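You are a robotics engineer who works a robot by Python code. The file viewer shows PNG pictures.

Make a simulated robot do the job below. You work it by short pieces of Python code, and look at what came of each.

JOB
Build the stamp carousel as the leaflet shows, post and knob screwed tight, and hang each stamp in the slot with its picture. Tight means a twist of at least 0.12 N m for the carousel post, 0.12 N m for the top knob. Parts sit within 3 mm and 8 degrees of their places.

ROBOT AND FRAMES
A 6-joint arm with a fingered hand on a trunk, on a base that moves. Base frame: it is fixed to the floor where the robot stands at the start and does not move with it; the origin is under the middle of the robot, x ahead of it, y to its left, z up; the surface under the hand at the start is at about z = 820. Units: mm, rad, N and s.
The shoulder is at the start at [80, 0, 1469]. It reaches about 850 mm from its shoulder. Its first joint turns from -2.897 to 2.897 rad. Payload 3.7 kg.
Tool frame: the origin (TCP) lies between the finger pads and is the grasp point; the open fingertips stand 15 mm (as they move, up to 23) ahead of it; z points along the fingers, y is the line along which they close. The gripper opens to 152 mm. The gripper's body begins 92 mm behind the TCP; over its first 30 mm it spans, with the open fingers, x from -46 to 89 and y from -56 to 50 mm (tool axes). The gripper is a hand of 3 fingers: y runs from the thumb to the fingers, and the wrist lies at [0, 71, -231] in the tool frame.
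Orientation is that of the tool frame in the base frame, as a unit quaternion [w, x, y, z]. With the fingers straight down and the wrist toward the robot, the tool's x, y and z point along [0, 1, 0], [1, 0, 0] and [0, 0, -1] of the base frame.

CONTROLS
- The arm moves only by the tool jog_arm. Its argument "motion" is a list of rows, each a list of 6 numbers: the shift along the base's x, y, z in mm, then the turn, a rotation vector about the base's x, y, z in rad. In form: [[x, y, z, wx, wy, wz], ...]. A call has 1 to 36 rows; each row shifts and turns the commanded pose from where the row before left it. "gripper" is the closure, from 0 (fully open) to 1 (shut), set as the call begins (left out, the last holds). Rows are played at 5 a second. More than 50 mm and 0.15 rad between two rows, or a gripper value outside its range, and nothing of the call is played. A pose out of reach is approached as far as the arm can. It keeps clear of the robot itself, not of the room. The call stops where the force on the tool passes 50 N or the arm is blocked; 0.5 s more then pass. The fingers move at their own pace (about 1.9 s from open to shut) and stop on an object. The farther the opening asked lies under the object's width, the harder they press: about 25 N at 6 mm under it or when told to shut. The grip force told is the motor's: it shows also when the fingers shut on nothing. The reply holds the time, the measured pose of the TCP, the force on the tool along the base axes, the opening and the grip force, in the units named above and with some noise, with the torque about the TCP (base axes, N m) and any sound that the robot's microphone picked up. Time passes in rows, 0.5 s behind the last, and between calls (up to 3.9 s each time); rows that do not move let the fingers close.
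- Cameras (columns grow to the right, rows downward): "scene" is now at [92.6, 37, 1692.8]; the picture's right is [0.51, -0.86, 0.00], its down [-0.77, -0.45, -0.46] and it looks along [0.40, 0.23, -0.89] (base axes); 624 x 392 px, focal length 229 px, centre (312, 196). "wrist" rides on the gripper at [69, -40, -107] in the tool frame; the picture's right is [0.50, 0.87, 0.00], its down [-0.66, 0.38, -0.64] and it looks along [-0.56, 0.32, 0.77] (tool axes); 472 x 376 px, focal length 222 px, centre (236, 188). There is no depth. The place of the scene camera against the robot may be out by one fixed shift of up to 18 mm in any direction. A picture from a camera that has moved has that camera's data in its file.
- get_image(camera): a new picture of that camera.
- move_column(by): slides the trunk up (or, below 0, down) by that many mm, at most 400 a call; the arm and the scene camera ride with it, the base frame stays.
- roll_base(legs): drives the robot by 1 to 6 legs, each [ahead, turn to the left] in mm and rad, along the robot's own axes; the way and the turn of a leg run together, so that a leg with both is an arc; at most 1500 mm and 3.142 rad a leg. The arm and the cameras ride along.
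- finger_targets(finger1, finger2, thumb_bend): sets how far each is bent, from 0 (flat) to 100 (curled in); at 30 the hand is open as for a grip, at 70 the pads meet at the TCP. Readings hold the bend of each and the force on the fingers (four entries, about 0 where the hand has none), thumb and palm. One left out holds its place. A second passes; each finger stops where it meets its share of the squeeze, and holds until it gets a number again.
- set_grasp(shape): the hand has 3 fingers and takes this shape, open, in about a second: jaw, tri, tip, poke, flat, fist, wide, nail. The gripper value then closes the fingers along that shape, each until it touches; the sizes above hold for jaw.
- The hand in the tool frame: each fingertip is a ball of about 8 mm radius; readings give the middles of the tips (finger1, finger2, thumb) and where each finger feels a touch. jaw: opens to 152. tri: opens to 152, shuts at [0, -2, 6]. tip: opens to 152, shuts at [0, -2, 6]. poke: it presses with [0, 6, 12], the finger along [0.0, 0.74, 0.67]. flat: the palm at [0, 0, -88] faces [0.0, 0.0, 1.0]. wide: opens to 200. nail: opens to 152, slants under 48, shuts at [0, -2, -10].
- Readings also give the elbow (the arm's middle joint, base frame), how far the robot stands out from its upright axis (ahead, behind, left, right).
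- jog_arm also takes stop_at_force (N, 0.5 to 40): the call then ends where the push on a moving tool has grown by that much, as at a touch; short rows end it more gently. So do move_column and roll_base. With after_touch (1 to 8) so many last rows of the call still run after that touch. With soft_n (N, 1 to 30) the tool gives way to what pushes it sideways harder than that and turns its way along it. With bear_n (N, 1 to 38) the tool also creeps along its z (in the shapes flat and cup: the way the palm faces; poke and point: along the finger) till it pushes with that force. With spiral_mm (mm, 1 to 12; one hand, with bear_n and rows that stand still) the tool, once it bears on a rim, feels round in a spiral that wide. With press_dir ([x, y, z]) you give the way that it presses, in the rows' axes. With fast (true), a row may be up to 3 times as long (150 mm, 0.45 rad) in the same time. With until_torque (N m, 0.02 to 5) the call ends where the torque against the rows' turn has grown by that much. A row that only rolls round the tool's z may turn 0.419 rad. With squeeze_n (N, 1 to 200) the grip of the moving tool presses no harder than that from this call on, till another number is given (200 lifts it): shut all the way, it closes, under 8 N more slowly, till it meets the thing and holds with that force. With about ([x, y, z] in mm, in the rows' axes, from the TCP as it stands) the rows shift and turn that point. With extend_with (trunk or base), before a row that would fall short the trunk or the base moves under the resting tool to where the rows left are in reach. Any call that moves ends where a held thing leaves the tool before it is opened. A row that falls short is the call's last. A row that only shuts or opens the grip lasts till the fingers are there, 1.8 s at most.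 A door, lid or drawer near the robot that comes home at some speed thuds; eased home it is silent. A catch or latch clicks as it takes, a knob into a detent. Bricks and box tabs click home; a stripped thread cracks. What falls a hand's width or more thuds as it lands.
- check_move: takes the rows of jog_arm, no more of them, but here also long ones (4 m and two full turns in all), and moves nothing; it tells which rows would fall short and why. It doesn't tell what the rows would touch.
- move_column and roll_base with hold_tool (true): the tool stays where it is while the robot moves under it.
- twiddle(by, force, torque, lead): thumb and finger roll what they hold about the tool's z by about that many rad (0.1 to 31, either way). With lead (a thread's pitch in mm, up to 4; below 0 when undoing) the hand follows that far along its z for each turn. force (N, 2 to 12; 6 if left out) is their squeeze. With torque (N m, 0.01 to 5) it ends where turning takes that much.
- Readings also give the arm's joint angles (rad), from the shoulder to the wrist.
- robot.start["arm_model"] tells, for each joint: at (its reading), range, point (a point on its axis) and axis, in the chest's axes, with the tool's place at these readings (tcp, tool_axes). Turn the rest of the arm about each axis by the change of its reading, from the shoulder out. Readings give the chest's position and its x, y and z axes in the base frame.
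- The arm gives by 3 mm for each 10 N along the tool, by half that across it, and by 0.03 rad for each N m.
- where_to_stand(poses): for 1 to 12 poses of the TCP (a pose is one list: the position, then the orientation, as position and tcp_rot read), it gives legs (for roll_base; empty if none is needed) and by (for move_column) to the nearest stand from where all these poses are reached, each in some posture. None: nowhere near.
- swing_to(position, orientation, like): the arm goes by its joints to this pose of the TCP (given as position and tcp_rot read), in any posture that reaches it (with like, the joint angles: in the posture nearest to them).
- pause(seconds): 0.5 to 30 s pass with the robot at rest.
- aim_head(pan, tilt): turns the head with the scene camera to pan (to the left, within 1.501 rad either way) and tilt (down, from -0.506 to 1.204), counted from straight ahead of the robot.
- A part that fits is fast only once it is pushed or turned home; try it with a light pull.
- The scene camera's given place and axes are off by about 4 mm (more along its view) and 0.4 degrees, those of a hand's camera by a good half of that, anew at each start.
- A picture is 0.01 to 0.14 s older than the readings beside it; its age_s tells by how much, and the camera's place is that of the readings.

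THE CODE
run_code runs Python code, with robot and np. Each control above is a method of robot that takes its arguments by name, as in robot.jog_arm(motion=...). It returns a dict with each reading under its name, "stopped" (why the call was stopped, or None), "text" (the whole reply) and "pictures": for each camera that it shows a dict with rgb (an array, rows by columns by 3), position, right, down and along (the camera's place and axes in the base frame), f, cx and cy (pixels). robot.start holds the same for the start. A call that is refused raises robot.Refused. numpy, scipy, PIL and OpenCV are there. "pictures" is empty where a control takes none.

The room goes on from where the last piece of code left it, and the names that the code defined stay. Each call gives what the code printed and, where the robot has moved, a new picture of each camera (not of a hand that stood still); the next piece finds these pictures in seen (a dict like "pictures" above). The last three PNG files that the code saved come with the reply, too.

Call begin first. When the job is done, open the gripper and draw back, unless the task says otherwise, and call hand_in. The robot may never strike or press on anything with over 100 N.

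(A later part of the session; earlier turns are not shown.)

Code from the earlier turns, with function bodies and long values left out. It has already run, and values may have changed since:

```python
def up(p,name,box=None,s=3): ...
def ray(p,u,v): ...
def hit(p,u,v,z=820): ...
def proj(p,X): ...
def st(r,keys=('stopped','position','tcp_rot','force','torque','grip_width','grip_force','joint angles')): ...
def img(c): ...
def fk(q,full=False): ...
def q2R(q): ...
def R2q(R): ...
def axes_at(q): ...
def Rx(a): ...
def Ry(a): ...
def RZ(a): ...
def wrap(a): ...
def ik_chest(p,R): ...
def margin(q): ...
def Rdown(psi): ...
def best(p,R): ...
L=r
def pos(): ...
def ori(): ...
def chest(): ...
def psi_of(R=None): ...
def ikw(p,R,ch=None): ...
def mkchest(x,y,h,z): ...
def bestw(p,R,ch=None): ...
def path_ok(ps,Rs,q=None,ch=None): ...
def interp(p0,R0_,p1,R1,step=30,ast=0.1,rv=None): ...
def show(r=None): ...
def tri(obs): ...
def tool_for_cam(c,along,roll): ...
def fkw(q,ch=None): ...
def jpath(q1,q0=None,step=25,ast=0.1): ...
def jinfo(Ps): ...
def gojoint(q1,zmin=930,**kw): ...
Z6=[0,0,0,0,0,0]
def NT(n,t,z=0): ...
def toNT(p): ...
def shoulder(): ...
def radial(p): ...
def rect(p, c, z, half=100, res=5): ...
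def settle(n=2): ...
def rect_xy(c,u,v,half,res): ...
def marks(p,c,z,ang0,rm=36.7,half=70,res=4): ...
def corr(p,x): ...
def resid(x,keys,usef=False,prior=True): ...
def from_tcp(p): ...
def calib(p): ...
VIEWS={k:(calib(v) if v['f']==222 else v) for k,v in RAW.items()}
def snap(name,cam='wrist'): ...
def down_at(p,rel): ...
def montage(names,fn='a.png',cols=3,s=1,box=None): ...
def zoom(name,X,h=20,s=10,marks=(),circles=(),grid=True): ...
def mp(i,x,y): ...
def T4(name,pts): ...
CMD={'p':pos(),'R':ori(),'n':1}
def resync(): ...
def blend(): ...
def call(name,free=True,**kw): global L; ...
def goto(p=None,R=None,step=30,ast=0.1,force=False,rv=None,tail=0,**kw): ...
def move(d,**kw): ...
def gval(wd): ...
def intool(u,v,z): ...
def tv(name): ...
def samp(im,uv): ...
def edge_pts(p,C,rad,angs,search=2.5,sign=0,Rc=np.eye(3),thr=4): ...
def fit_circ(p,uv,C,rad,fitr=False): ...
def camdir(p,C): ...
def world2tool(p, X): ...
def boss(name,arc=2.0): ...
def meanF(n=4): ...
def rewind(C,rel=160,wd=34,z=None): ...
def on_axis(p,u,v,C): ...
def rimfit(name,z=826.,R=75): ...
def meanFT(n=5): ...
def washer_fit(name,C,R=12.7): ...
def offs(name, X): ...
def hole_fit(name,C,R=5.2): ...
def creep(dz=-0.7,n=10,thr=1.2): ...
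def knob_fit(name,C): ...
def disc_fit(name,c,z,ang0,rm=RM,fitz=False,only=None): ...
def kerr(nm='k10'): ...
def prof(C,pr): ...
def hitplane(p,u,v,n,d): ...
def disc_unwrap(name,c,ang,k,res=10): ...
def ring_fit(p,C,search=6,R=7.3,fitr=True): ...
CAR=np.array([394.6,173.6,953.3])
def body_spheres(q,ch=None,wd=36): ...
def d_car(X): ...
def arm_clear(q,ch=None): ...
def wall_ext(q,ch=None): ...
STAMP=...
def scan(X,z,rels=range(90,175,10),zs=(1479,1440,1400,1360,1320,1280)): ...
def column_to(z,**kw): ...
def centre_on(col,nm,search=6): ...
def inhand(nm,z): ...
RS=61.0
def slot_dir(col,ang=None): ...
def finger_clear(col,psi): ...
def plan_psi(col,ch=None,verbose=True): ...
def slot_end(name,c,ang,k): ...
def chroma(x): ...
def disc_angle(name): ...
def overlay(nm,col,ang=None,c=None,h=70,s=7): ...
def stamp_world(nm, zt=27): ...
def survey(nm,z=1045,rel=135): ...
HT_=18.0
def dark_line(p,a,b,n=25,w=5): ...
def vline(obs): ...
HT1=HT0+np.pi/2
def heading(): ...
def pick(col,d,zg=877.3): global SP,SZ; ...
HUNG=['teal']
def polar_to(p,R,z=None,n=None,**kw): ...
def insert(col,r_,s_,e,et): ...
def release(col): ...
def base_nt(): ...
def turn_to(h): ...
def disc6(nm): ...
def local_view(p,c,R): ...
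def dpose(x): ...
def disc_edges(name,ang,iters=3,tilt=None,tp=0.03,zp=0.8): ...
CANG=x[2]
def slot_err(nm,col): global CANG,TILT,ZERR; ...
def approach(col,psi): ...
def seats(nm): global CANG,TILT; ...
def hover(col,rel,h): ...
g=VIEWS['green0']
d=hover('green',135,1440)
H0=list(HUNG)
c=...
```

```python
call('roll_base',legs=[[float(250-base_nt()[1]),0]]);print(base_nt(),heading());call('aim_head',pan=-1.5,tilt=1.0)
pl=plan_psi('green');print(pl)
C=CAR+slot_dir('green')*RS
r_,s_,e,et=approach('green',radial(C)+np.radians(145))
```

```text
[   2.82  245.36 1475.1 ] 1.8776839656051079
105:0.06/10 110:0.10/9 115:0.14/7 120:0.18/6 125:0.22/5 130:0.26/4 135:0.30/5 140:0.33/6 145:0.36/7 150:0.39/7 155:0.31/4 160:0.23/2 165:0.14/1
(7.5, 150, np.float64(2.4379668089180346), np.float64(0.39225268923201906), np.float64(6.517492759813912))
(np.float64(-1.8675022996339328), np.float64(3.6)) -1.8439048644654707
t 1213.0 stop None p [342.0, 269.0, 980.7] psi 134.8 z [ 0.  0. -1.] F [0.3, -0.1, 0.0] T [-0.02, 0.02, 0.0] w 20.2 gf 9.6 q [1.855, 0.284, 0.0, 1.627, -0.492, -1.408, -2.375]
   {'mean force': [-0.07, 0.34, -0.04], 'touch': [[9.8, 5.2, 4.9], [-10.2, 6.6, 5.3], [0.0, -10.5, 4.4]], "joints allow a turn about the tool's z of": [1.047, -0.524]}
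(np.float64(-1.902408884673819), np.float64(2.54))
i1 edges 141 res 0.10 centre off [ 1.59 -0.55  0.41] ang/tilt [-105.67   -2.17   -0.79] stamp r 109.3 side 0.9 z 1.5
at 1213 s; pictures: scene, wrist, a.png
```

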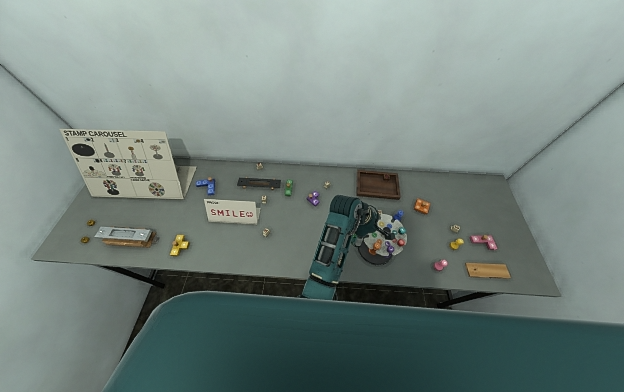

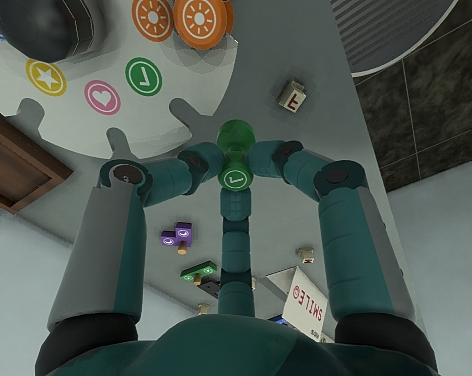

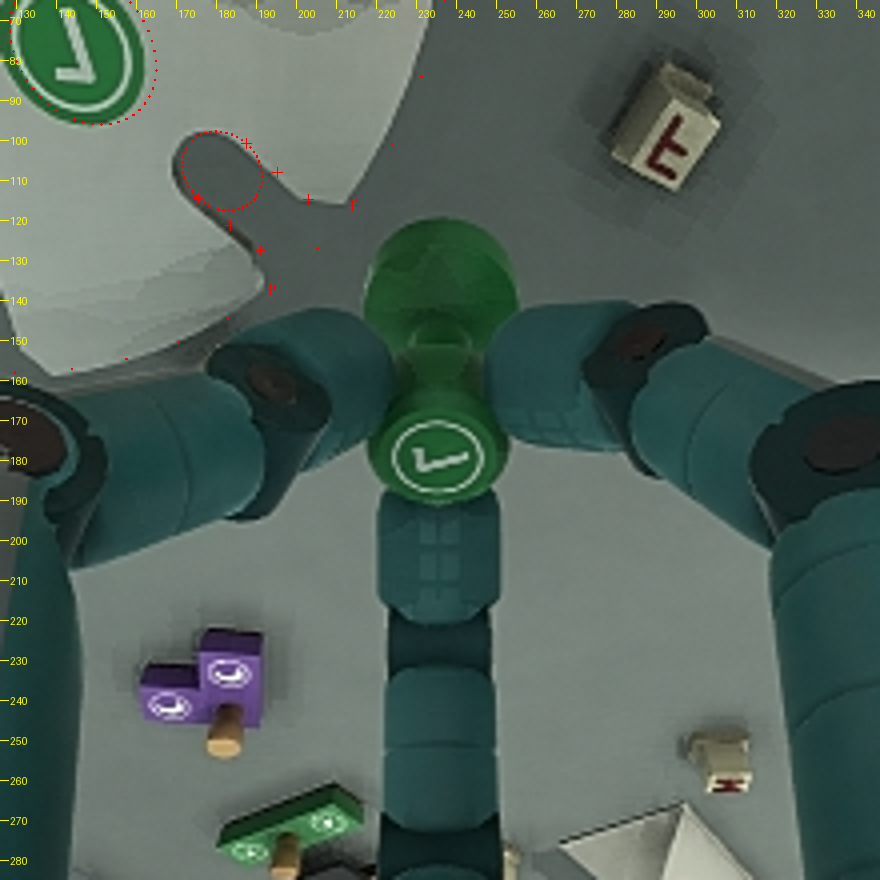

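```python
def insert(col,r_,s_,e,et):
    r=move(-e*(r_-86)-et*s_-[0,0,np.clip(ZERR,-3,3)*0.5],step=5,tail=2,stop_at_force=2.5);assert not r['stopped']
    snap('i2');r_,s_,e,et=slot_err('i2',col);assert abs(ZERR)<4
    r=move(-e*(r_-67)-et*s_*0.7,step=2.5,tail=2,stop_at_force=2.5);assert not r['stopped']
    snap('i3');r_,s_,e,et=slot_err('i3',col)
    r=move(-e*(r_-61.1)-et*s_*0.5,step=1,tail=3,stop_at_force=2.0);show()
    snap('i4');r_,s_,e,et=slot_err('i4',col)
    if r_>62 and not r['stopped']:
        move(-e*(r_-61.3),step=0.6,tail=3,stop_at_force=2.0);snap('i4');r_,s_,e,et=slot_err('i4',col)
    assert 59<r_<62.6
    r=move([0,0,-(ZERR+7.3)],step=0.7,tail=3,stop_at_force=1.8);show();snap('i5')
    try: slot_err('i5',col)
    except Exception as ex: print(ex)
    montage([overlay('i4',col),overlay('i5',col)],cols=2,s=0.6)
def release(col):
    call('jog_arm',motion=[Z6]*3,gripper=gval(32));show();snap('i6')
    r=move([0,0,45],step=7,tail=1,stop_at_force=3);assert not r['stopped']
    HUNG.append(col)
    survey('v0');c=seats('v0')
    montage([rect(VIEWS['v0'],CAR,CAR[2]+HT_,90,3.5)],'b.png',cols=1)
HT_=20.0
insert('green',r_,s_,e,et)
```

```text
i2 edges 164 res 0.13 centre off [ 0.23 -0.28  1.57] ang/tilt [-105.62   -1.53   -1.49] stamp r 84.7 side -1.5 z -1.7
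i3 edges 202 res 0.12 centre off [0.8  0.56 2.02] ang/tilt [-106.33   -1.27   -1.59] stamp r 66.6 side -0.0 z -0.7
t 1219.7 stop None p [365.2, 227.3, 980.0] psi 134.8 z [ 0. -0. -1.] F [0.1, 0.6, 0.4] T [0.0, 0.0, 0.0] w 20.6 gf 9.9 q [1.955, 0.356, 0.0, 1.515, -0.447, -1.328, -2.443]
   {'mean force': [0.06, -0.01, 0.06], 'touch': [[10.4, 4.8, 5.7], [-9.9, 5.8, 6.2], [-0.5, -11.9, 4.4]], "joints allow a turn about the tool's z of": [1.396, -0.349]}
i4 edges 202 res 0.11 centre off [ 0.49 -0.68  1.34] ang/tilt [-106.35   -1.26   -1.62] stamp r 61.9 side 0.9 z -1.4
t 1222.6 stop None p [365.9, 229.1, 973.6] psi 134.8 z [ 0. -0. -1.] F [-0.1, -0.6, 0.4] T [0.03, 0.0, -0.02] w 19.9 gf 10.1 q [1.953, 0.353, 0.0, 1.496, -0.45, -1.309, -2.431]
   {'mean force': [0.0, -0.04, -0.46], 'touch': [[10.5, 5.0, 6.2], [-10.2, 6.3, 5.5], [-0.3, -10.9, 5.1]], "joints allow a turn about the tool's z of": [1.571, -0.349]}
i5 edges 183 res 0.11 centre off [0.66 0.2  1.75] ang/tilt [-106.4    -1.24   -1.78] stamp r 62.3 side 0.9 z -8.0
at 1223 s; pictures: scene, wrist, a.png
```

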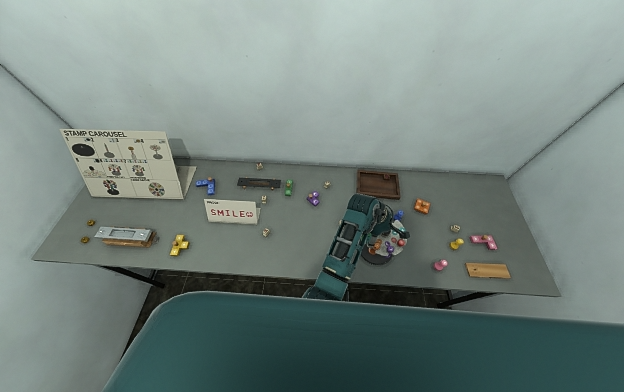

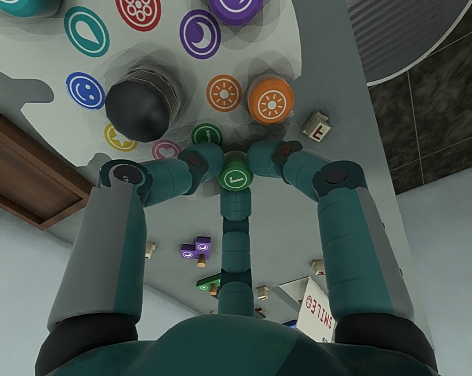

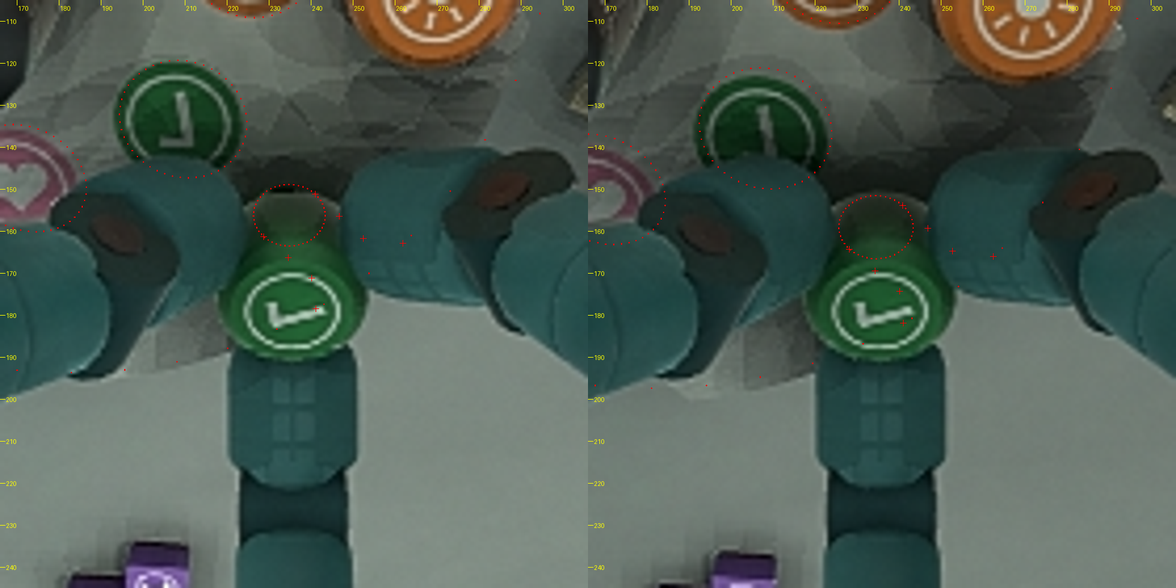

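```python
e=slot_dir('green');move(-e*1.2+[0,0,-1.0],step=0.6,tail=3,stop_at_force=1.8);snap('i5');slot_err('i5','green');show()
release('green')
```

```text
i5 edges 184 res 0.11 centre off [0.22 0.24 1.41] ang/tilt [-106.47   -1.86   -0.78] stamp r 61.3 side 1.1 z -8.1
t 1224.3 stop None p [365.1, 228.3, 972.6] psi 134.8 z [ 0.  0. -1.] F [0.4, -0.3, -0.4] T [0.02, 0.05, -0.02] w 19.9 gf 10.2 q [1.957, 0.353, 0.0, 1.489, -0.45, -1.302, -2.431]
   {'mean force': [0.15, 0.0, 0.16], 'touch': [[9.8, 5.1, 6.7], [-9.5, 6.1, 6.0], [0.0, -10.9, 5.0]], "joints allow a turn about the tool's z of": [1.571, -0.349]}
t 1225.9 stop None p [365.1, 228.3, 972.6] psi 134.8 z [ 0.  0. -1.] F [0.4, -0.4, 0.2] T [0.0, 0.04, 0.0] w 32.0 gf 0.0 q [1.957, 0.353, 0.0, 1.489, -0.45, -1.302, -2.431]
   {'mean force': [0.28, 0.05, 0.2], "joints allow a turn about the tool's z of": [1.571, -0.349]}
disc [394.78 173.64 952.26] ang/tilt [-106.59   -2.     -0.87] 292 0.2
   teal r 61.0 side -1.5 [6.56, 0.08, 40.0, 119.3]
   red r 60.7 side 0.5 [6.58, 0.04, 40.0, 55.6]
   purple r 60.6 side 0.4 [6.54, 0.05, 40.0, 128.8]
   orange r 61.1 side 0.9 [6.55, 0.11, 40.0, 69.6]
   green r 60.7 side 0.9 [6.54, 0.14, 40.0, 93.6]
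at 1230 s; pictures: scene, wrist, b.png
```

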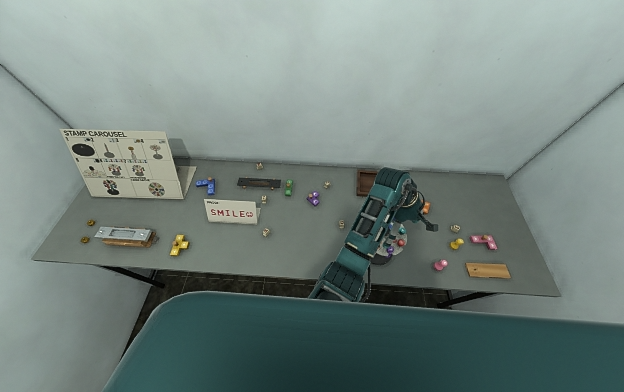

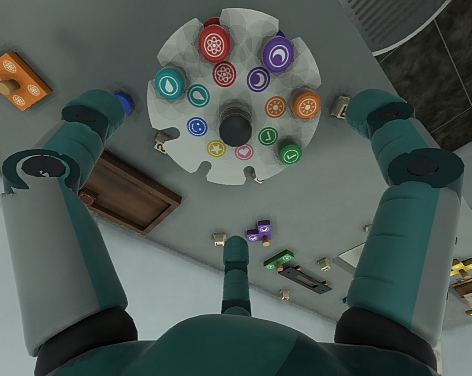

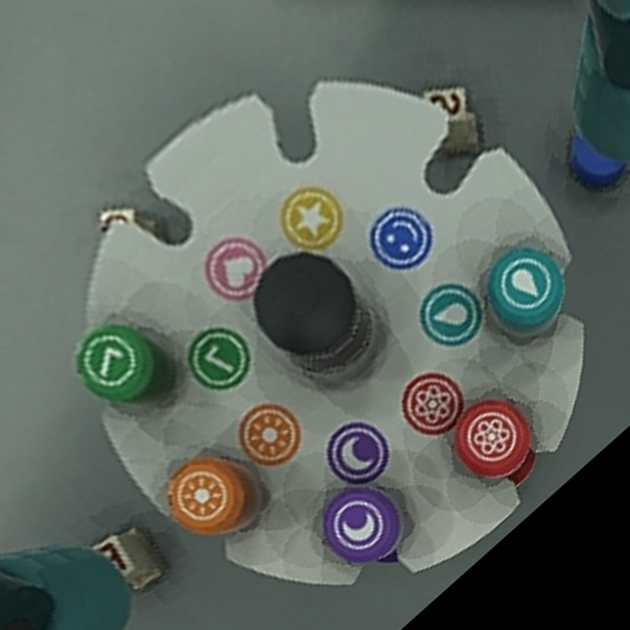

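```python
call('jog_arm',motion=[Z6],gripper=gval(38))
p=NT(450,280,1055);polar_to(p,down_at(p,135))
call('roll_base',legs=[[float(-200-base_nt()[1]),0]]);print(base_nt(),heading())
d=hover('pink',145,1440)
pick('pink',d)
goto(np.r_[CMD['p'][:2],1030],step=15);column_to(1479);show()
pl=plan_psi('pink');print(pl)
```

```text
[   2.24 -204.68 1475.8 ] 1.8810364161891022
at pick [ 1.62  0.04  0.    1.69 -0.48 -1.21 -2.35] 0.6530634052043007 108.22432116962611
pink (array([405.2 , -67.71, 877.5 ]), np.float64(6.48), np.float64(0.07), 40, np.float64(72.9)) shift [ 3.46 -0.93  0.  ]
pink (array([405.4 , -68.84, 877.5 ]), np.float64(6.43), np.float64(0.05), 40, np.float64(85.6)) shift [-0.72 -1.28  0.  ]
pink (array([405.84, -68.54, 877.5 ]), np.float64(6.41), np.float64(0.09), 40, np.float64(80.8)) shift [-0.5   0.31  0.  ]
t 1251.8 stop None p [407.2, -69.5, 876.2] psi 152.7 z [ 0.  0. -1.] F [0.2, 0.3, 0.9] T [0.02, 0.0, -0.01] w 18.3 gf 9.8 q [1.623, 0.047, 0.0, 1.677, -0.48, -1.206, -2.353]
   {'mean force': [0.08, 0.09, 0.24], 'touch': [[10.7, 6.3, 5.9], [-11.4, 5.7, 6.0], [-0.9, -10.2, 6.3]], "joints allow a turn about the tool's z of": [1.396, -0.524]}
SZ -1.1487231662555644 in hand (array([ 0.39,  1.16, -1.15]), np.float64(6.57), np.float64(0.07), 40, np.float64(90.5)) 18.3
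t 1256.7 stop None p [407.0, -68.2, 1067.2] psi 152.7 z [-0. -0. -1.] F [0.5, -0.3, 1.0] T [-0.04, 0.02, -0.02] w 18.5 gf 10.1 q [1.62, 0.192, 0.0, 2.121, -0.456, -1.742, -2.616]
   {'touch': [[9.9, 5.6, 5.8], [-11.2, 5.2, 6.2], [-1.3, -9.8, 5.8]]}
100:0.27/1 105:0.31/2 110:0.35/4 115:0.39/7 120:0.43/9 125:0.47/11 130:0.51/9 135:0.54/7 140:0.57/6 145:0.51/5 150:0.42/4 155:0.33/5 160:0.24/6 165:0.15/7 170:0.05/7
(7.5, 135, np.float64(3.108977101540008), np.float64(0.5420002514583573), np.float64(7.124581307540435))
at 1257 s; pictures: scene, wrist, b.png, a.png
```

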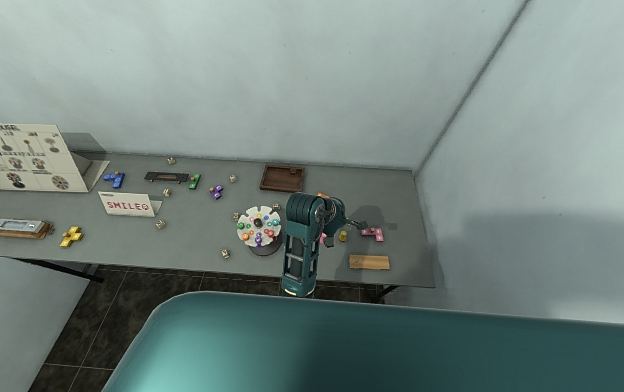

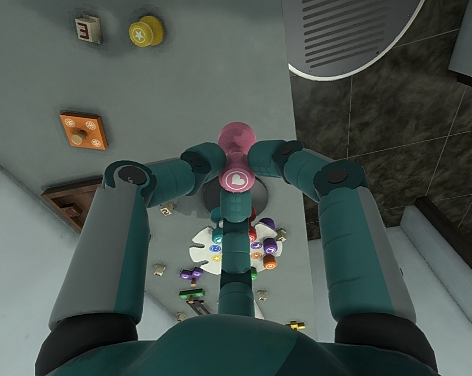

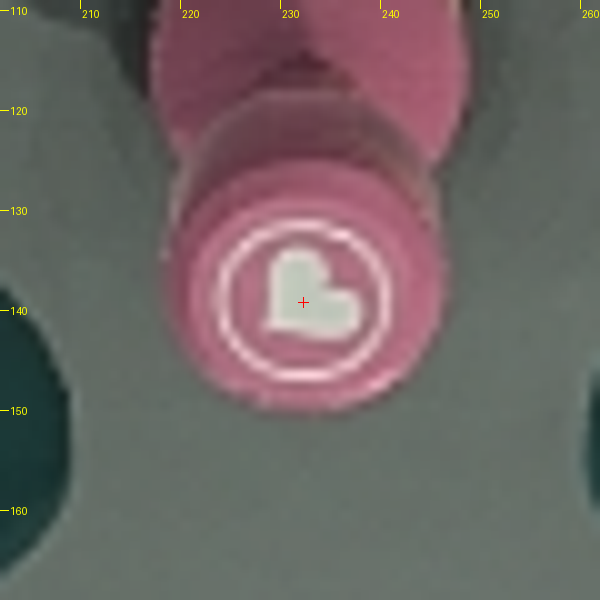

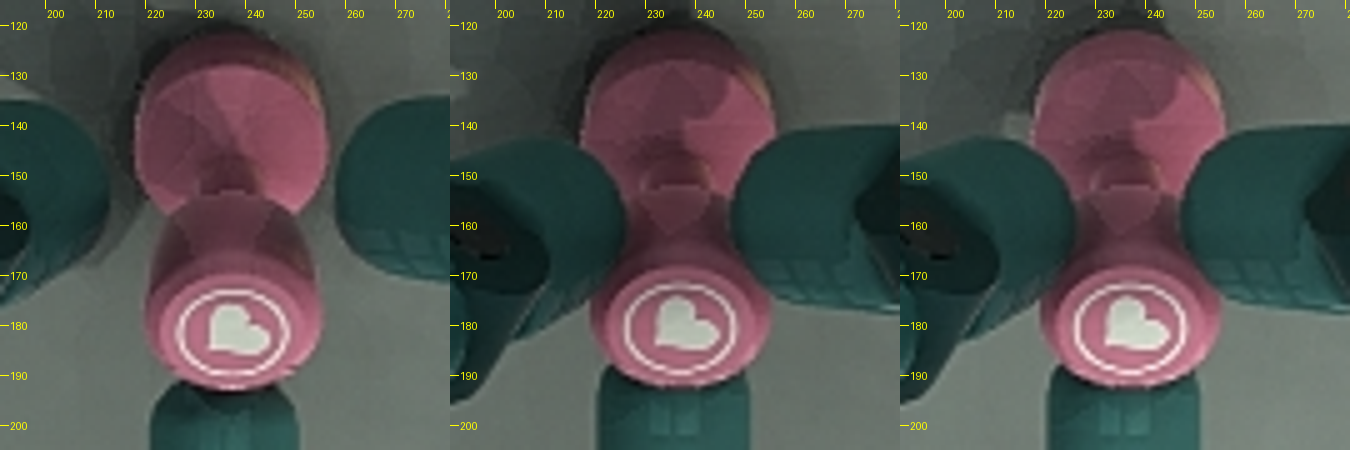

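```python
C=CAR+slot_dir('pink')*RS
r_,s_,e,et=approach('pink',radial(C)+np.radians(127))
print(arm_clear(np.array(L['joint angles'])))
```

```text
(np.float64(-1.8500490071139888), np.float64(3.1)) -1.8604109448573425
t 1266.4 stop None p [426.7, 276.1, 978.6] psi 170.3 z [ 0.01 -0.   -1.  ] F [-1.0, 0.1, -0.4] T [-0.01, 0.0, 0.01] w 18.6 gf 10.0 q [0.972, 0.721, 0.0, 0.862, -0.639, -1.269, -1.967]
   {'mean force': [0.03, 0.01, -0.05], 'touch': [[10.1, 6.0, 6.4], [-11.7, 5.8, 6.9], [-1.1, -10.6, 6.6]], "joints allow a turn about the tool's z of": [0.349, -0.873]}
(np.float64(-1.8325957145940457), np.float64(2.45))
i1 edges 117 res 0.11 centre off [-1.11 -0.94 -0.23] ang/tilt [-106.6    -2.08   -0.38] stamp r 108.4 side -1.4 z -1.2
55.65571735862804
at 1266 s; pictures: scene, wrist, a.png
```

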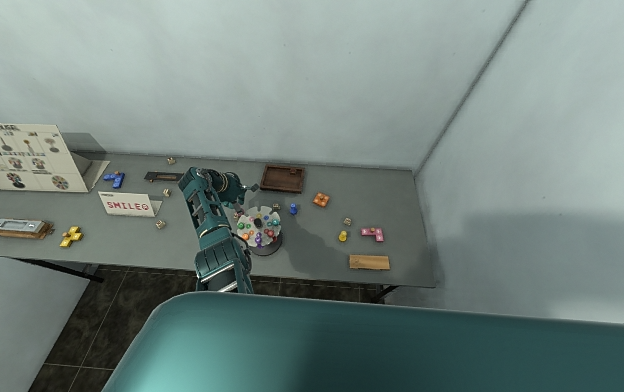

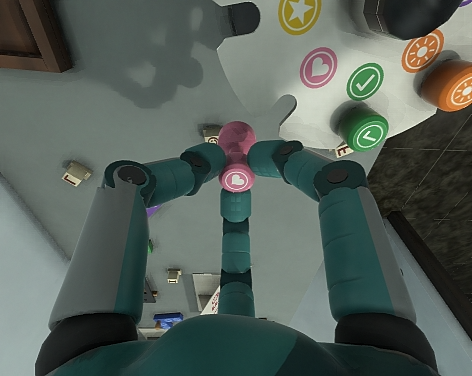

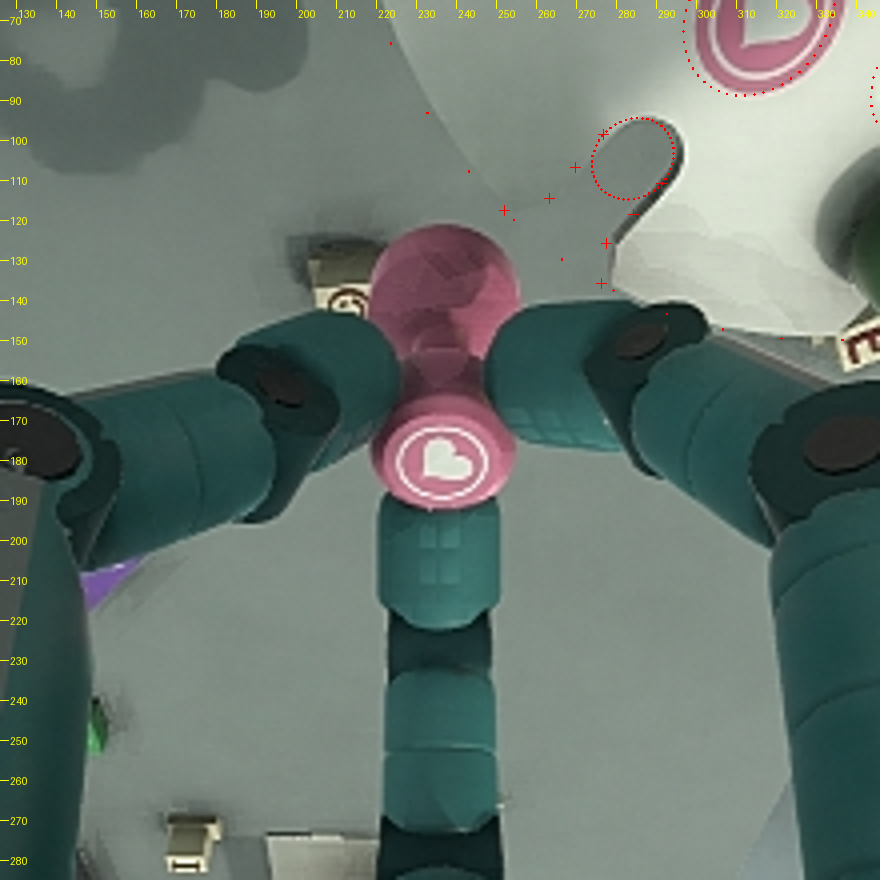

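```python
def finish(col):
    r_,s_,e,et=slot_err('i5',col)
    if r_>61.8 or ZERR>-7.3:
        move(-e*max(0,r_-61.2)-[0,0,max(0,ZERR+8)],step=0.6,tail=3,stop_at_force=1.8);snap('i5');r_,s_,e,et=slot_err('i5',col);show()
    assert 59.3<r_<62.3 and ZERR<-6
    release(col)
insert('pink',r_,s_,e,et);finish('pink')
```

```text
i2 edges 137 res 0.11 centre off [-0.94 -0.82  0.44] ang/tilt [-106.57   -2.29   -0.69] stamp r 85.5 side 1.0 z 0.6
i3 edges 179 res 0.18 centre off [-0.95 -0.45  0.93] ang/tilt [-106.41   -2.44   -0.8 ] stamp r 66.5 side -0.7 z 0.1
t 1273.1 stop None p [412.7, 233.1, 980.0] psi 170.3 z [ 0.01 -0.   -1.  ] F [-0.1, 0.6, 0.1] T [0.01, 0.04, 0.01] w 17.8 gf 9.7 q [1.005, 0.546, 0.0, 1.196, -0.606, -1.379, -2.091]
   {'mean force': [0.0, 0.23, -0.14], 'touch': [[9.8, 5.3, 6.2], [-11.2, 6.0, 6.2], [-0.7, -10.3, 6.3]], "joints allow a turn about the tool's z of": [1.047, -0.698]}
i4 edges 181 res 0.19 centre off [-0.7  -0.48  0.45] ang/tilt [-106.17   -2.47   -0.89] stamp r 61.5 side -0.4 z 0.0
t 1276.4 stop None p [412.5, 232.9, 972.5] psi 170.3 z [ 0.01 -0.   -1.  ] F [-0.8, -0.5, -1.3] T [-0.02, 0.01, 0.01] w 17.9 gf 10.0 q [1.005, 0.546, 0.0, 1.166, -0.609, -1.354, -2.073]
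   {'mean force': [0.28, 0.12, -0.23], 'touch': [[9.4, 4.4, 6.3], [-11.0, 5.9, 5.7], [-0.9, -10.4, 6.2]], "joints allow a turn about the tool's z of": [1.047, -0.698]}
i5 edges 170 res 0.19 centre off [-0.29 -0.45  0.28] ang/tilt [-105.93   -1.51   -0.3 ] stamp r 61.6 side -0.7 z -6.6
i5 edges 170 res 0.20 centre off [-0.28 -0.45  0.29] ang/tilt [-105.92   -1.49   -0.3 ] stamp r 61.6 side -0.7 z -6.6
i5 edges 170 res 0.18 centre off [-1.66 -0.06 -0.39] ang/tilt [-106.08   -0.72    0.14] stamp r 60.6 side -0.6 z -7.1
t 1278.1 stop None p [411.4, 231.9, 971.5] psi 170.3 z [ 0.01 -0.   -1.  ] F [-0.9, 0.4, 0.5] T [-0.04, -0.02, -0.03] w 18.3 gf 9.7 q [1.005, 0.543, 0.0, 1.169, -0.609, -1.353, -2.073]
   {'mean force': [0.12, 0.02, 0.19], 'touch': [[9.8, 5.2, 5.8], [-10.8, 5.6, 5.5], [-0.5, -11.5, 6.8]], "joints allow a turn about the tool's z of": [1.047, -0.698]}
t 1279.7 stop None p [411.4, 231.9, 971.5] psi 170.3 z [ 0.01 -0.   -1.  ] F [-0.3, -0.7, 0.3] T [0.01, 0.02, 0.0] w 32.3 gf 0.1 q [1.005, 0.543, 0.0, 1.169, -0.609, -1.353, -2.073]
   {'mean force': [-0.09, -0.15, 0.02], "joints allow a turn about the tool's z of": [1.047, -0.698]}
disc [394.69 174.1  951.56] ang/tilt [-106.33   -0.32   -0.23] 280 0.2
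   teal r 61.5 side -0.6 [6.57, 0.05, 40.0, 121.6]
   red r 60.5 side 1.4 [6.57, 0.05, 38.0, 61.2]
   purple r 59.8 side 0.9 [6.58, 0.09, 40.0, 135.3]
   orange r 60.1 side 0.7 [6.51, 0.14, 38.0, 59.8]
   green r 60.0 side 0.1 [6.6, 0.12, 40.0, 104.1]
   pink r 60.4 side -0.4 [6.48, 0.14, 40.0, 60.3]
at 1284 s; pictures: scene, wrist, a.png, b.png
```

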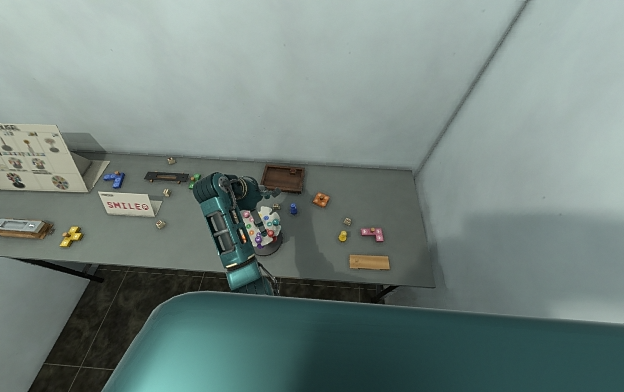

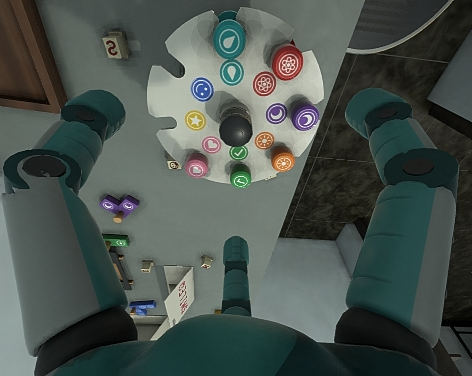

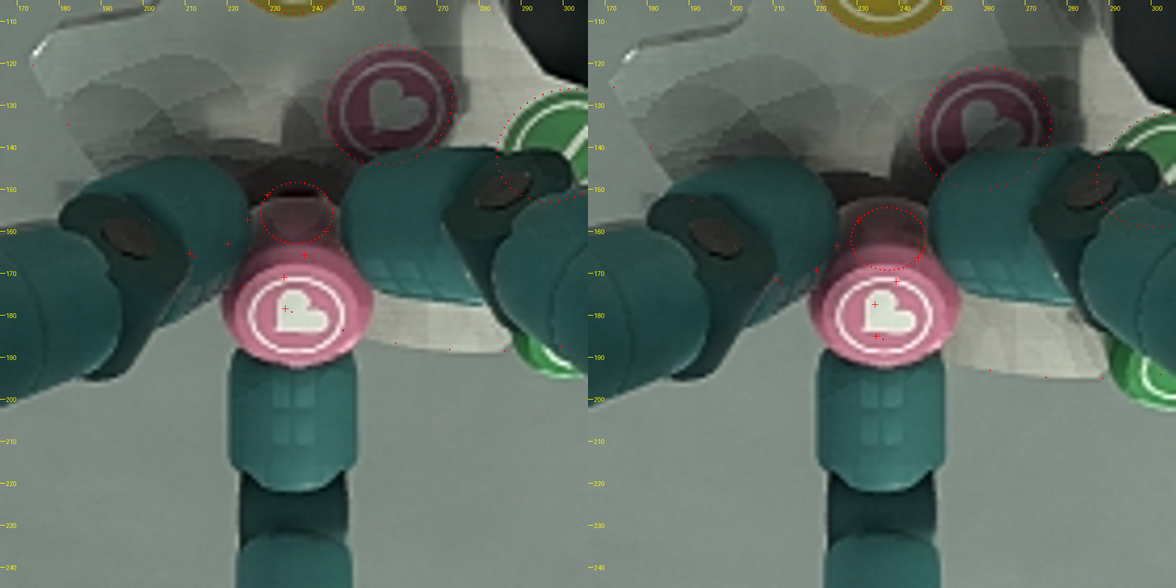

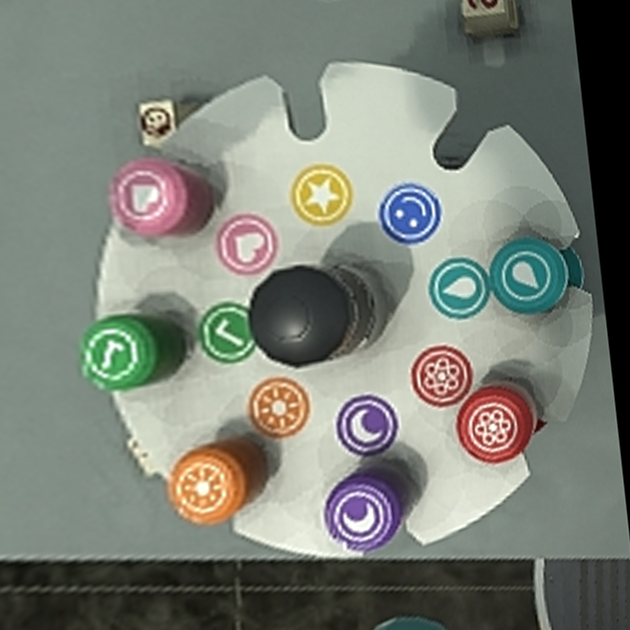

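```python
d=hover('yellow',135,1420)
pick('yellow',d)
goto(np.r_[CMD['p'][:2],1010],step=15);column_to(1479);show()
pl=plan_psi('yellow');print(pl)
C=CAR+slot_dir('yellow')*RS
r_,s_,e,et=approach('yellow',radial(C)+np.radians(127))
print(arm_clear(np.array(L['joint angles'])),finger_clear('yellow',psi_of()))
```

```text
at pick [ 1.77  0.4   0.    1.26 -0.56 -1.23 -2.16] 0.7738491270714829 159.51136854132153
yellow (array([ 514.16, -118.19,  877.5 ]), np.float64(6.43), np.float64(0.09), 40, np.float64(54.8)) shift [ 1.15 -0.58  0.  ]
yellow (array([ 514.8 , -118.62,  877.5 ]), np.float64(6.46), np.float64(0.07), 40, np.float64(65.3)) shift [ 0.38 -0.44  0.  ]
yellow (array([ 513.96, -118.11,  877.5 ]), np.float64(6.46), np.float64(0.06), 40, np.float64(71.7)) shift [-0.2  -0.05  0.  ]
t 1300.7 stop None p [514.5, -119.3, 877.3] psi 134.4 z [ 0.  0. -1.] F [0.2, 0.0, 0.0] T [-0.02, 0.01, 0.02] w 18.3 gf 9.9 q [1.768, 0.4, 0.0, 1.257, -0.565, -1.234, -2.159]
   {'mean force': [-0.09, -0.01, 0.09], 'touch': [[11.1, 5.3, 6.3], [-8.6, 5.2, 5.9], [1.5, -10.7, 6.4]], "joints allow a turn about the tool's z of": [1.396, -0.698]}
SZ 0.2691643316830721 in hand (array([1.31, 0.36, 0.27]), np.float64(6.64), np.float64(0.08), 40, np.float64(61.8)) 18.3
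t 1305.4 stop None p [513.4, -119.7, 1065.4] psi 134.7 z [-0.01 -0.   -1.  ] F [0.4, 0.6, 0.2] T [0.0, 0.02, -0.02] w 18.3 gf 10.1 q [1.77, 0.476, 0.0, 1.648, -0.534, -1.639, -2.41]
   {'touch': [[11.3, 4.9, 6.3], [-9.0, 4.6, 5.9], [1.4, -10.9, 6.3]]}
110:0.38/4 115:0.42/4 120:0.46/5 125:0.50/7 130:0.53/7 135:0.57/5 140:0.60/3 145:0.51/1 150:0.42/-0 155:0.33/-1 160:0.23/-2 165:0.14/-2
(7.5, 130, np.float64(2.933394304478043), np.float64(0.5336001757969007), np.float64(6.93160576759275))
(np.float64(-1.8500490071139888), np.float64(4.47)) -1.8557433985432246
t 1315.1 stop None p [489.2, 227.0, 982.0] psi 165.3 z [ 0. -0. -1.] F [-0.3, 0.8, -0.8] T [0.0, 0.0, -0.01] w 18.5 gf 9.6 q [1.122, 0.784, 0.0, 0.733, -0.635, -1.182, -1.979]
   {'mean force': [0.05, 0.14, -0.09], 'touch': [[11.8, 5.0, 6.1], [-9.0, 4.2, 6.7], [1.1, -11.5, 5.8]], "joints allow a turn about the tool's z of": [0.175, -0.698]}
(np.float64(-1.8151424220741026), np.float64(2.62))
i1 edges 169 res 0.17 centre off [-1.51 -0.27  0.91] ang/tilt [-106.3    -0.46    0.04] stamp r 109.5 side -0.7 z 0.3
57.94186448719948 7.522598803762179
at 1315 s; pictures: scene, wrist, b.png, a.png
```

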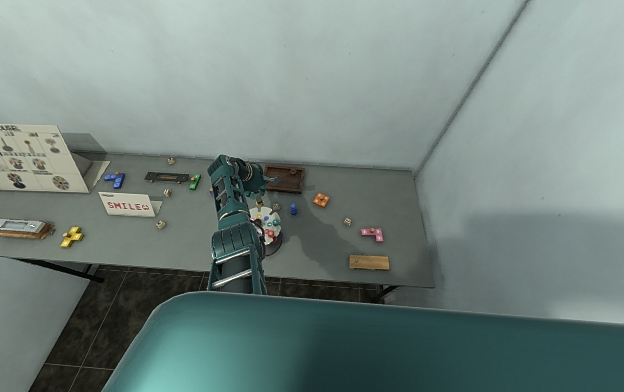

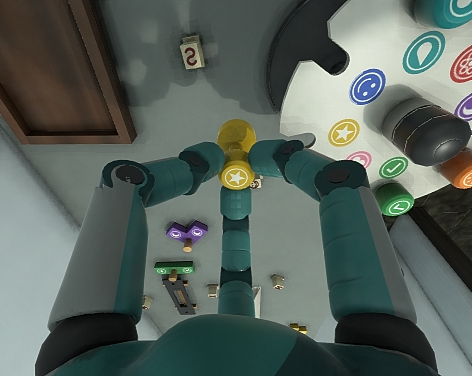

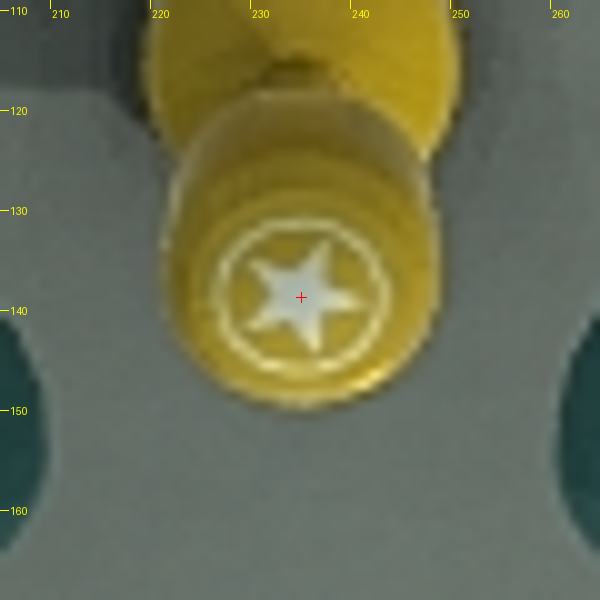

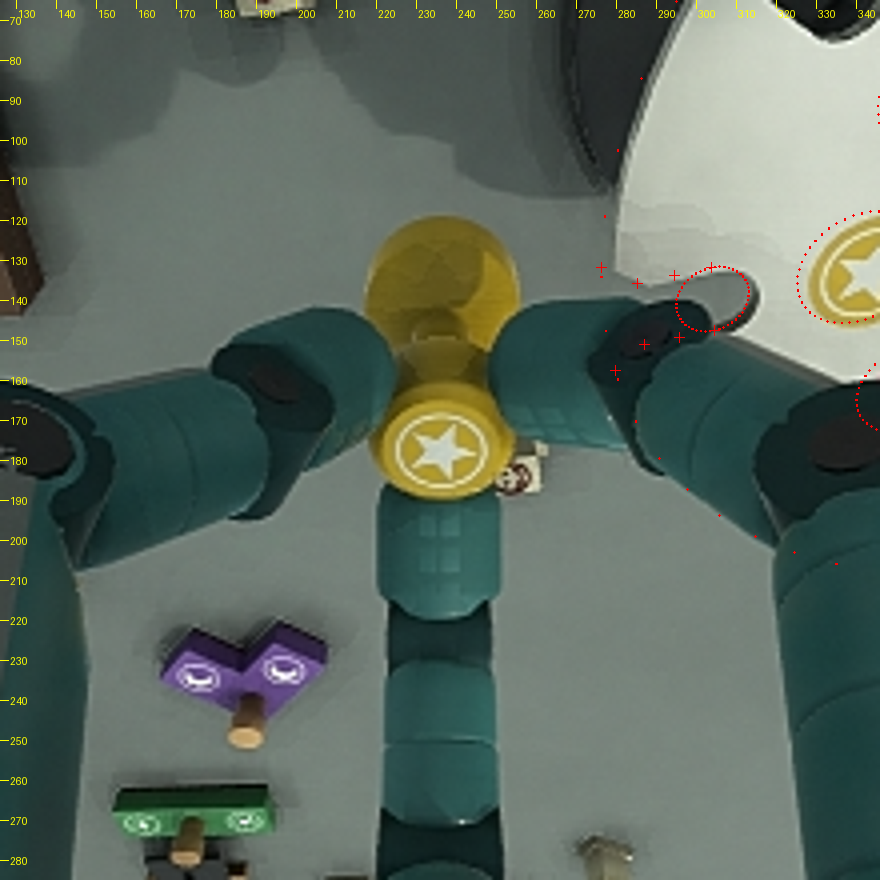

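```python
insert('yellow',r_,s_,e,et);finish('yellow')
scan(STAMP['blue'],876,zs=(1400,1360,1320))
```

```text
i2 edges 156 res 0.11 centre off [-1.81  1.33  0.69] ang/tilt [-106.23   -0.19    0.31] stamp r 86.8 side -1.9 z 2.2
i3 edges 151 res 0.12 centre off [-2.02 -0.32 -0.4 ] ang/tilt [-105.58   -0.42    0.02] stamp r 66.6 side -0.2 z 1.1
t 1321.8 stop None p [447.3, 204.1, 983.7] psi 165.3 z [ 0. -0. -1.] F [-0.1, -1.4, 0.6] T [0.0, 0.03, 0.01] w 19.2 gf 7.0 q [1.094, 0.574, 0.0, 1.14, -0.607, -1.358, -2.075]
   {'mean force': [0.22, -0.06, -0.11], 'touch': [[10.9, 5.3, 5.3], [-8.5, 5.2, 6.2], [0.8, -10.7, 5.5]], "joints allow a turn about the tool's z of": [0.873, -0.698]}
i4 edges 152 res 0.11 centre off [-1.68  0.33  0.7 ] ang/tilt [-105.38   -0.39    0.04] stamp r 60.6 side -0.8 z 2.5
t 1325.7 stop None p [447.0, 204.3, 972.4] psi 165.3 z [ 0. -0. -1.] F [-0.2, 1.0, 1.6] T [-0.03, -0.01, -0.01] w 19.0 gf 6.5 q [1.093, 0.576, 0.0, 1.096, -0.613, -1.325, -2.051]
   {'mean force': [-0.16, -0.08, 0.36], 'touch': [[10.7, 5.0, 5.9], [-9.2, 4.7, 6.0], [0.9, -10.9, 6.5]], "joints allow a turn about the tool's z of": [0.873, -0.698]}
i5 edges 146 res 0.13 centre off [-1.47 -0.27  0.19] ang/tilt [-105.47    0.45    0.59] stamp r 61.0 side -0.6 z -7.4
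i5 edges 146 res 0.11 centre off [-1.46 -0.28  0.2 ] ang/tilt [-105.48    0.44    0.58] stamp r 61.0 side -0.6 z -7.5
t 1327.2 stop None p [447.4, 204.5, 972.3] psi 165.3 z [ 0.  0. -1.] F [1.7, 0.3, 0.7] T [-0.02, 0.04, 0.02] w 32.4 gf 0.0 q [1.094, 0.578, 0.0, 1.096, -0.613, -1.323, -2.051]
   {'mean force': [0.56, 0.24, 0.38], 'touch': [[40.6, 32.1, -16.0], [-18.9, 15.5, 16.1], None], "joints allow a turn about the tool's z of": [0.873, -0.698]}
disc [393.93 173.59 951.55] ang/tilt [-105.88   -0.32   -0.1 ] 270 0.2
   teal r 61.6 side -0.6 [6.55, 0.04, 40.0, 122.1]
   red r 60.5 side 1.5 [6.58, 0.06, 39.0, 67.4]
   purple r 59.8 side 1.0 [6.56, 0.12, 40.0, 136.5]
   orange r 60.1 side 0.8 [6.54, 0.13, 40.0, 76.5]
   green r 60.0 side 0.2 [6.54, 0.1, 39.0, 108.5]
   pink r 60.3 side -0.4 [6.52, 0.11, 40.0, 61.2]
   yellow r 59.9 side -1.0 [6.49, 0.1, 40.0, 55.4]
1400  90:   -     100:   -     110:   -     120:   -     130:0.51/ 35 140:0.66/ 34 150:0.63/ 35 160:0.38/ 36 170:0.13/ 37
1360  90:   -     100:   -     110:0.47/ 36 120:0.66/ 35 130:0.79/ 35 140:0.74/ 34 150:0.54/ 35 160:0.32/ 36 170:0.09/ 37
1320  90:   -     100:0.49/ 37 110:0.53/ 36 120:0.59/ 35 130:0.66/ 35 140:0.67/ 34 150:0.47/ 35 160:0.28/ 36 170:0.07/ 37
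at 1332 s; pictures: scene, wrist, a.png, b.png
```

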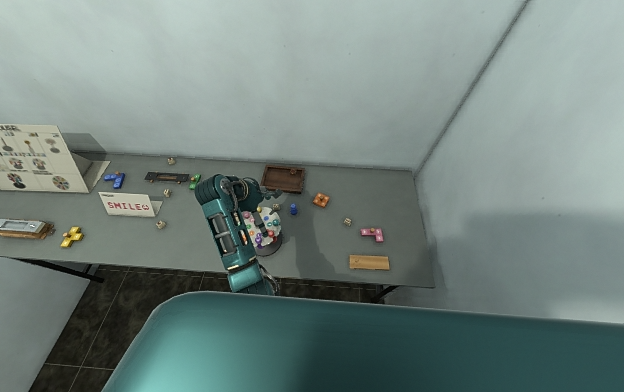

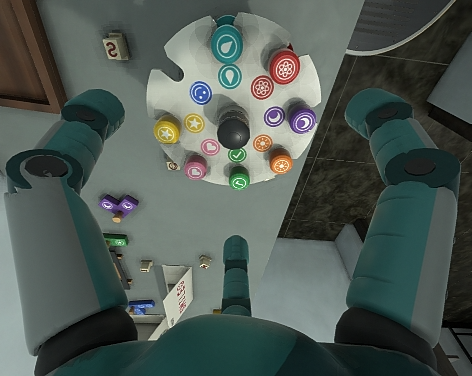

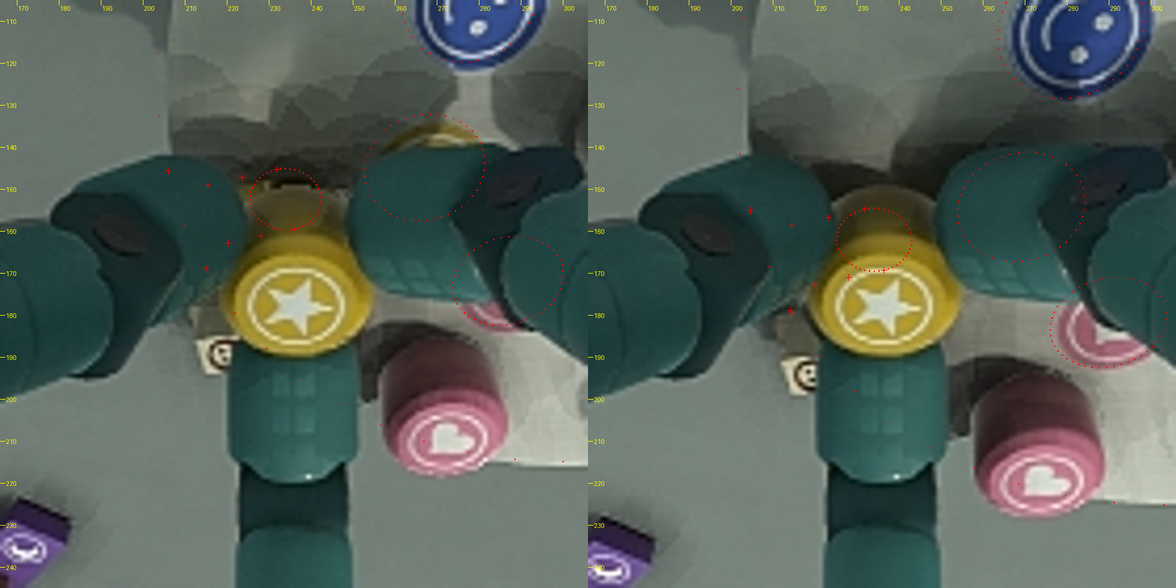

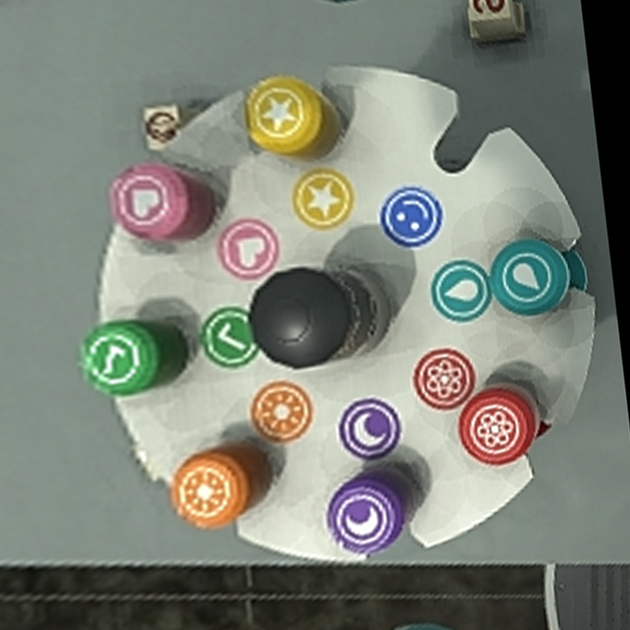

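```python
print(CMD, base_nt(), np.degrees(CANG), HUNG, STAMP['blue'])
```

```text
{'p': array([ 394.28,  173.18, 1044.9 ]), 'R': array([[-0.1, -1. , -0. ],
       [-1. ,  0.1,  0. ],
       [ 0. , -0. , -1. ]]), 'n': 10} [   2.44 -203.38 1477.8 ] -105.88119577541794 ['teal', 'red', 'purple', 'orange', 'green', 'pink', 'yellow'] [555.  117.3 877.5]
at 1332 s; pictures: none, as the robot has not moved
```

```python
d=hover('blue',135,1380);print(d);show()
```

```text
at pick [ 1.36  0.75  0.    0.77 -0.59 -1.11 -2.1 ] 0.7332037900581487 34.43003110062014
blue (array([555.8 , 116.95, 877.5 ]), np.float64(6.52), np.float64(0.07), 38, np.float64(113.1)) shift [ 1.47 -0.3   0.  ]
[ 1.47 -0.3   0.  ]
t 1339.3 stop None p [555.8, 116.7, 927.8] psi 159.5 z [-0. -0. -1.] F [0.1, 0.6, 1.2] T [0.01, -0.05, 0.0] w 37.5 gf 0.0 q [1.36, 0.738, 0.0, 0.995, -0.539, -1.293, -2.229]
   {'mean force': [-0.06, 0.05, 0.01], "joints allow a turn about the tool's z of": [0.698, -0.524]}
at 1339 s; pictures: scene, wrist, b.png
```

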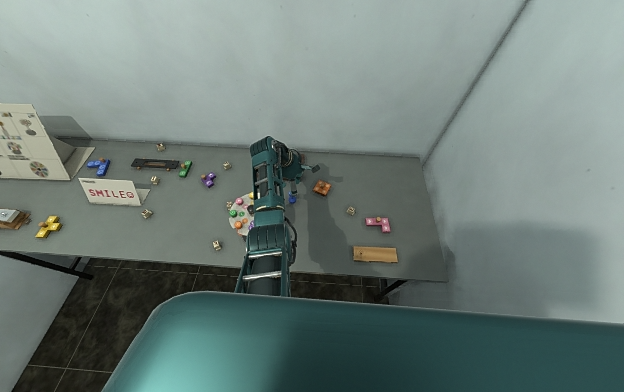

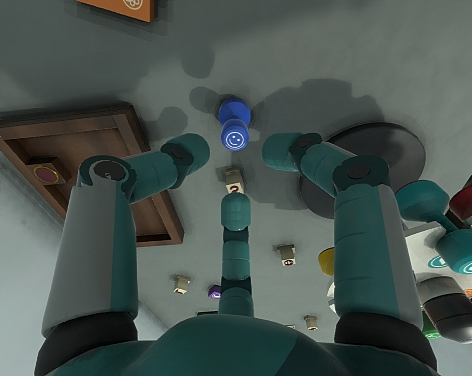

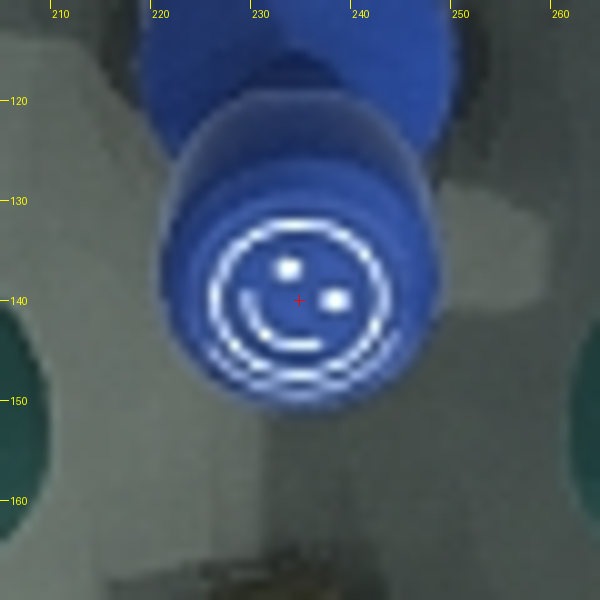

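```python
pick('blue',d)
```

```text
blue (array([555.34, 116.54, 877.5 ]), np.float64(6.47), np.float64(0.08), 40, np.float64(102.6)) shift [ 0.47 -0.52  0.  ]
blue (array([555.58, 116.14, 877.5 ]), np.float64(6.45), np.float64(0.05), 40, np.float64(127.6)) shift [-0.95  0.93  0.  ]
blue (array([554.74, 116.59, 877.5 ]), np.float64(6.47), np.float64(0.08), 38, np.float64(130.3)) shift [0.28 0.52 0.  ]
t 1345.6 stop None p [556.4, 115.6, 875.2] psi 159.5 z [-0. -0. -1.] F [0.4, -0.9, 0.3] T [0.0, -0.01, 0.02] w 20.2 gf 9.7 q [1.361, 0.759, 0.0, 0.752, -0.585, -1.103, -2.103]
   {'mean force': [-0.05, -0.01, 0.2], 'touch': [[8.6, 6.4, 6.1], [-9.8, 6.8, 6.7], [-0.4, -9.3, 4.7]], "joints allow a turn about the tool's z of": [0.349, -0.698]}
SZ -1.7901225215241396 in hand (array([-0.56,  1.28, -1.79]), np.float64(6.54), np.float64(0.1), 40, np.float64(128.7)) 20.2
at 1347 s; pictures: scene, wrist, a.png
```

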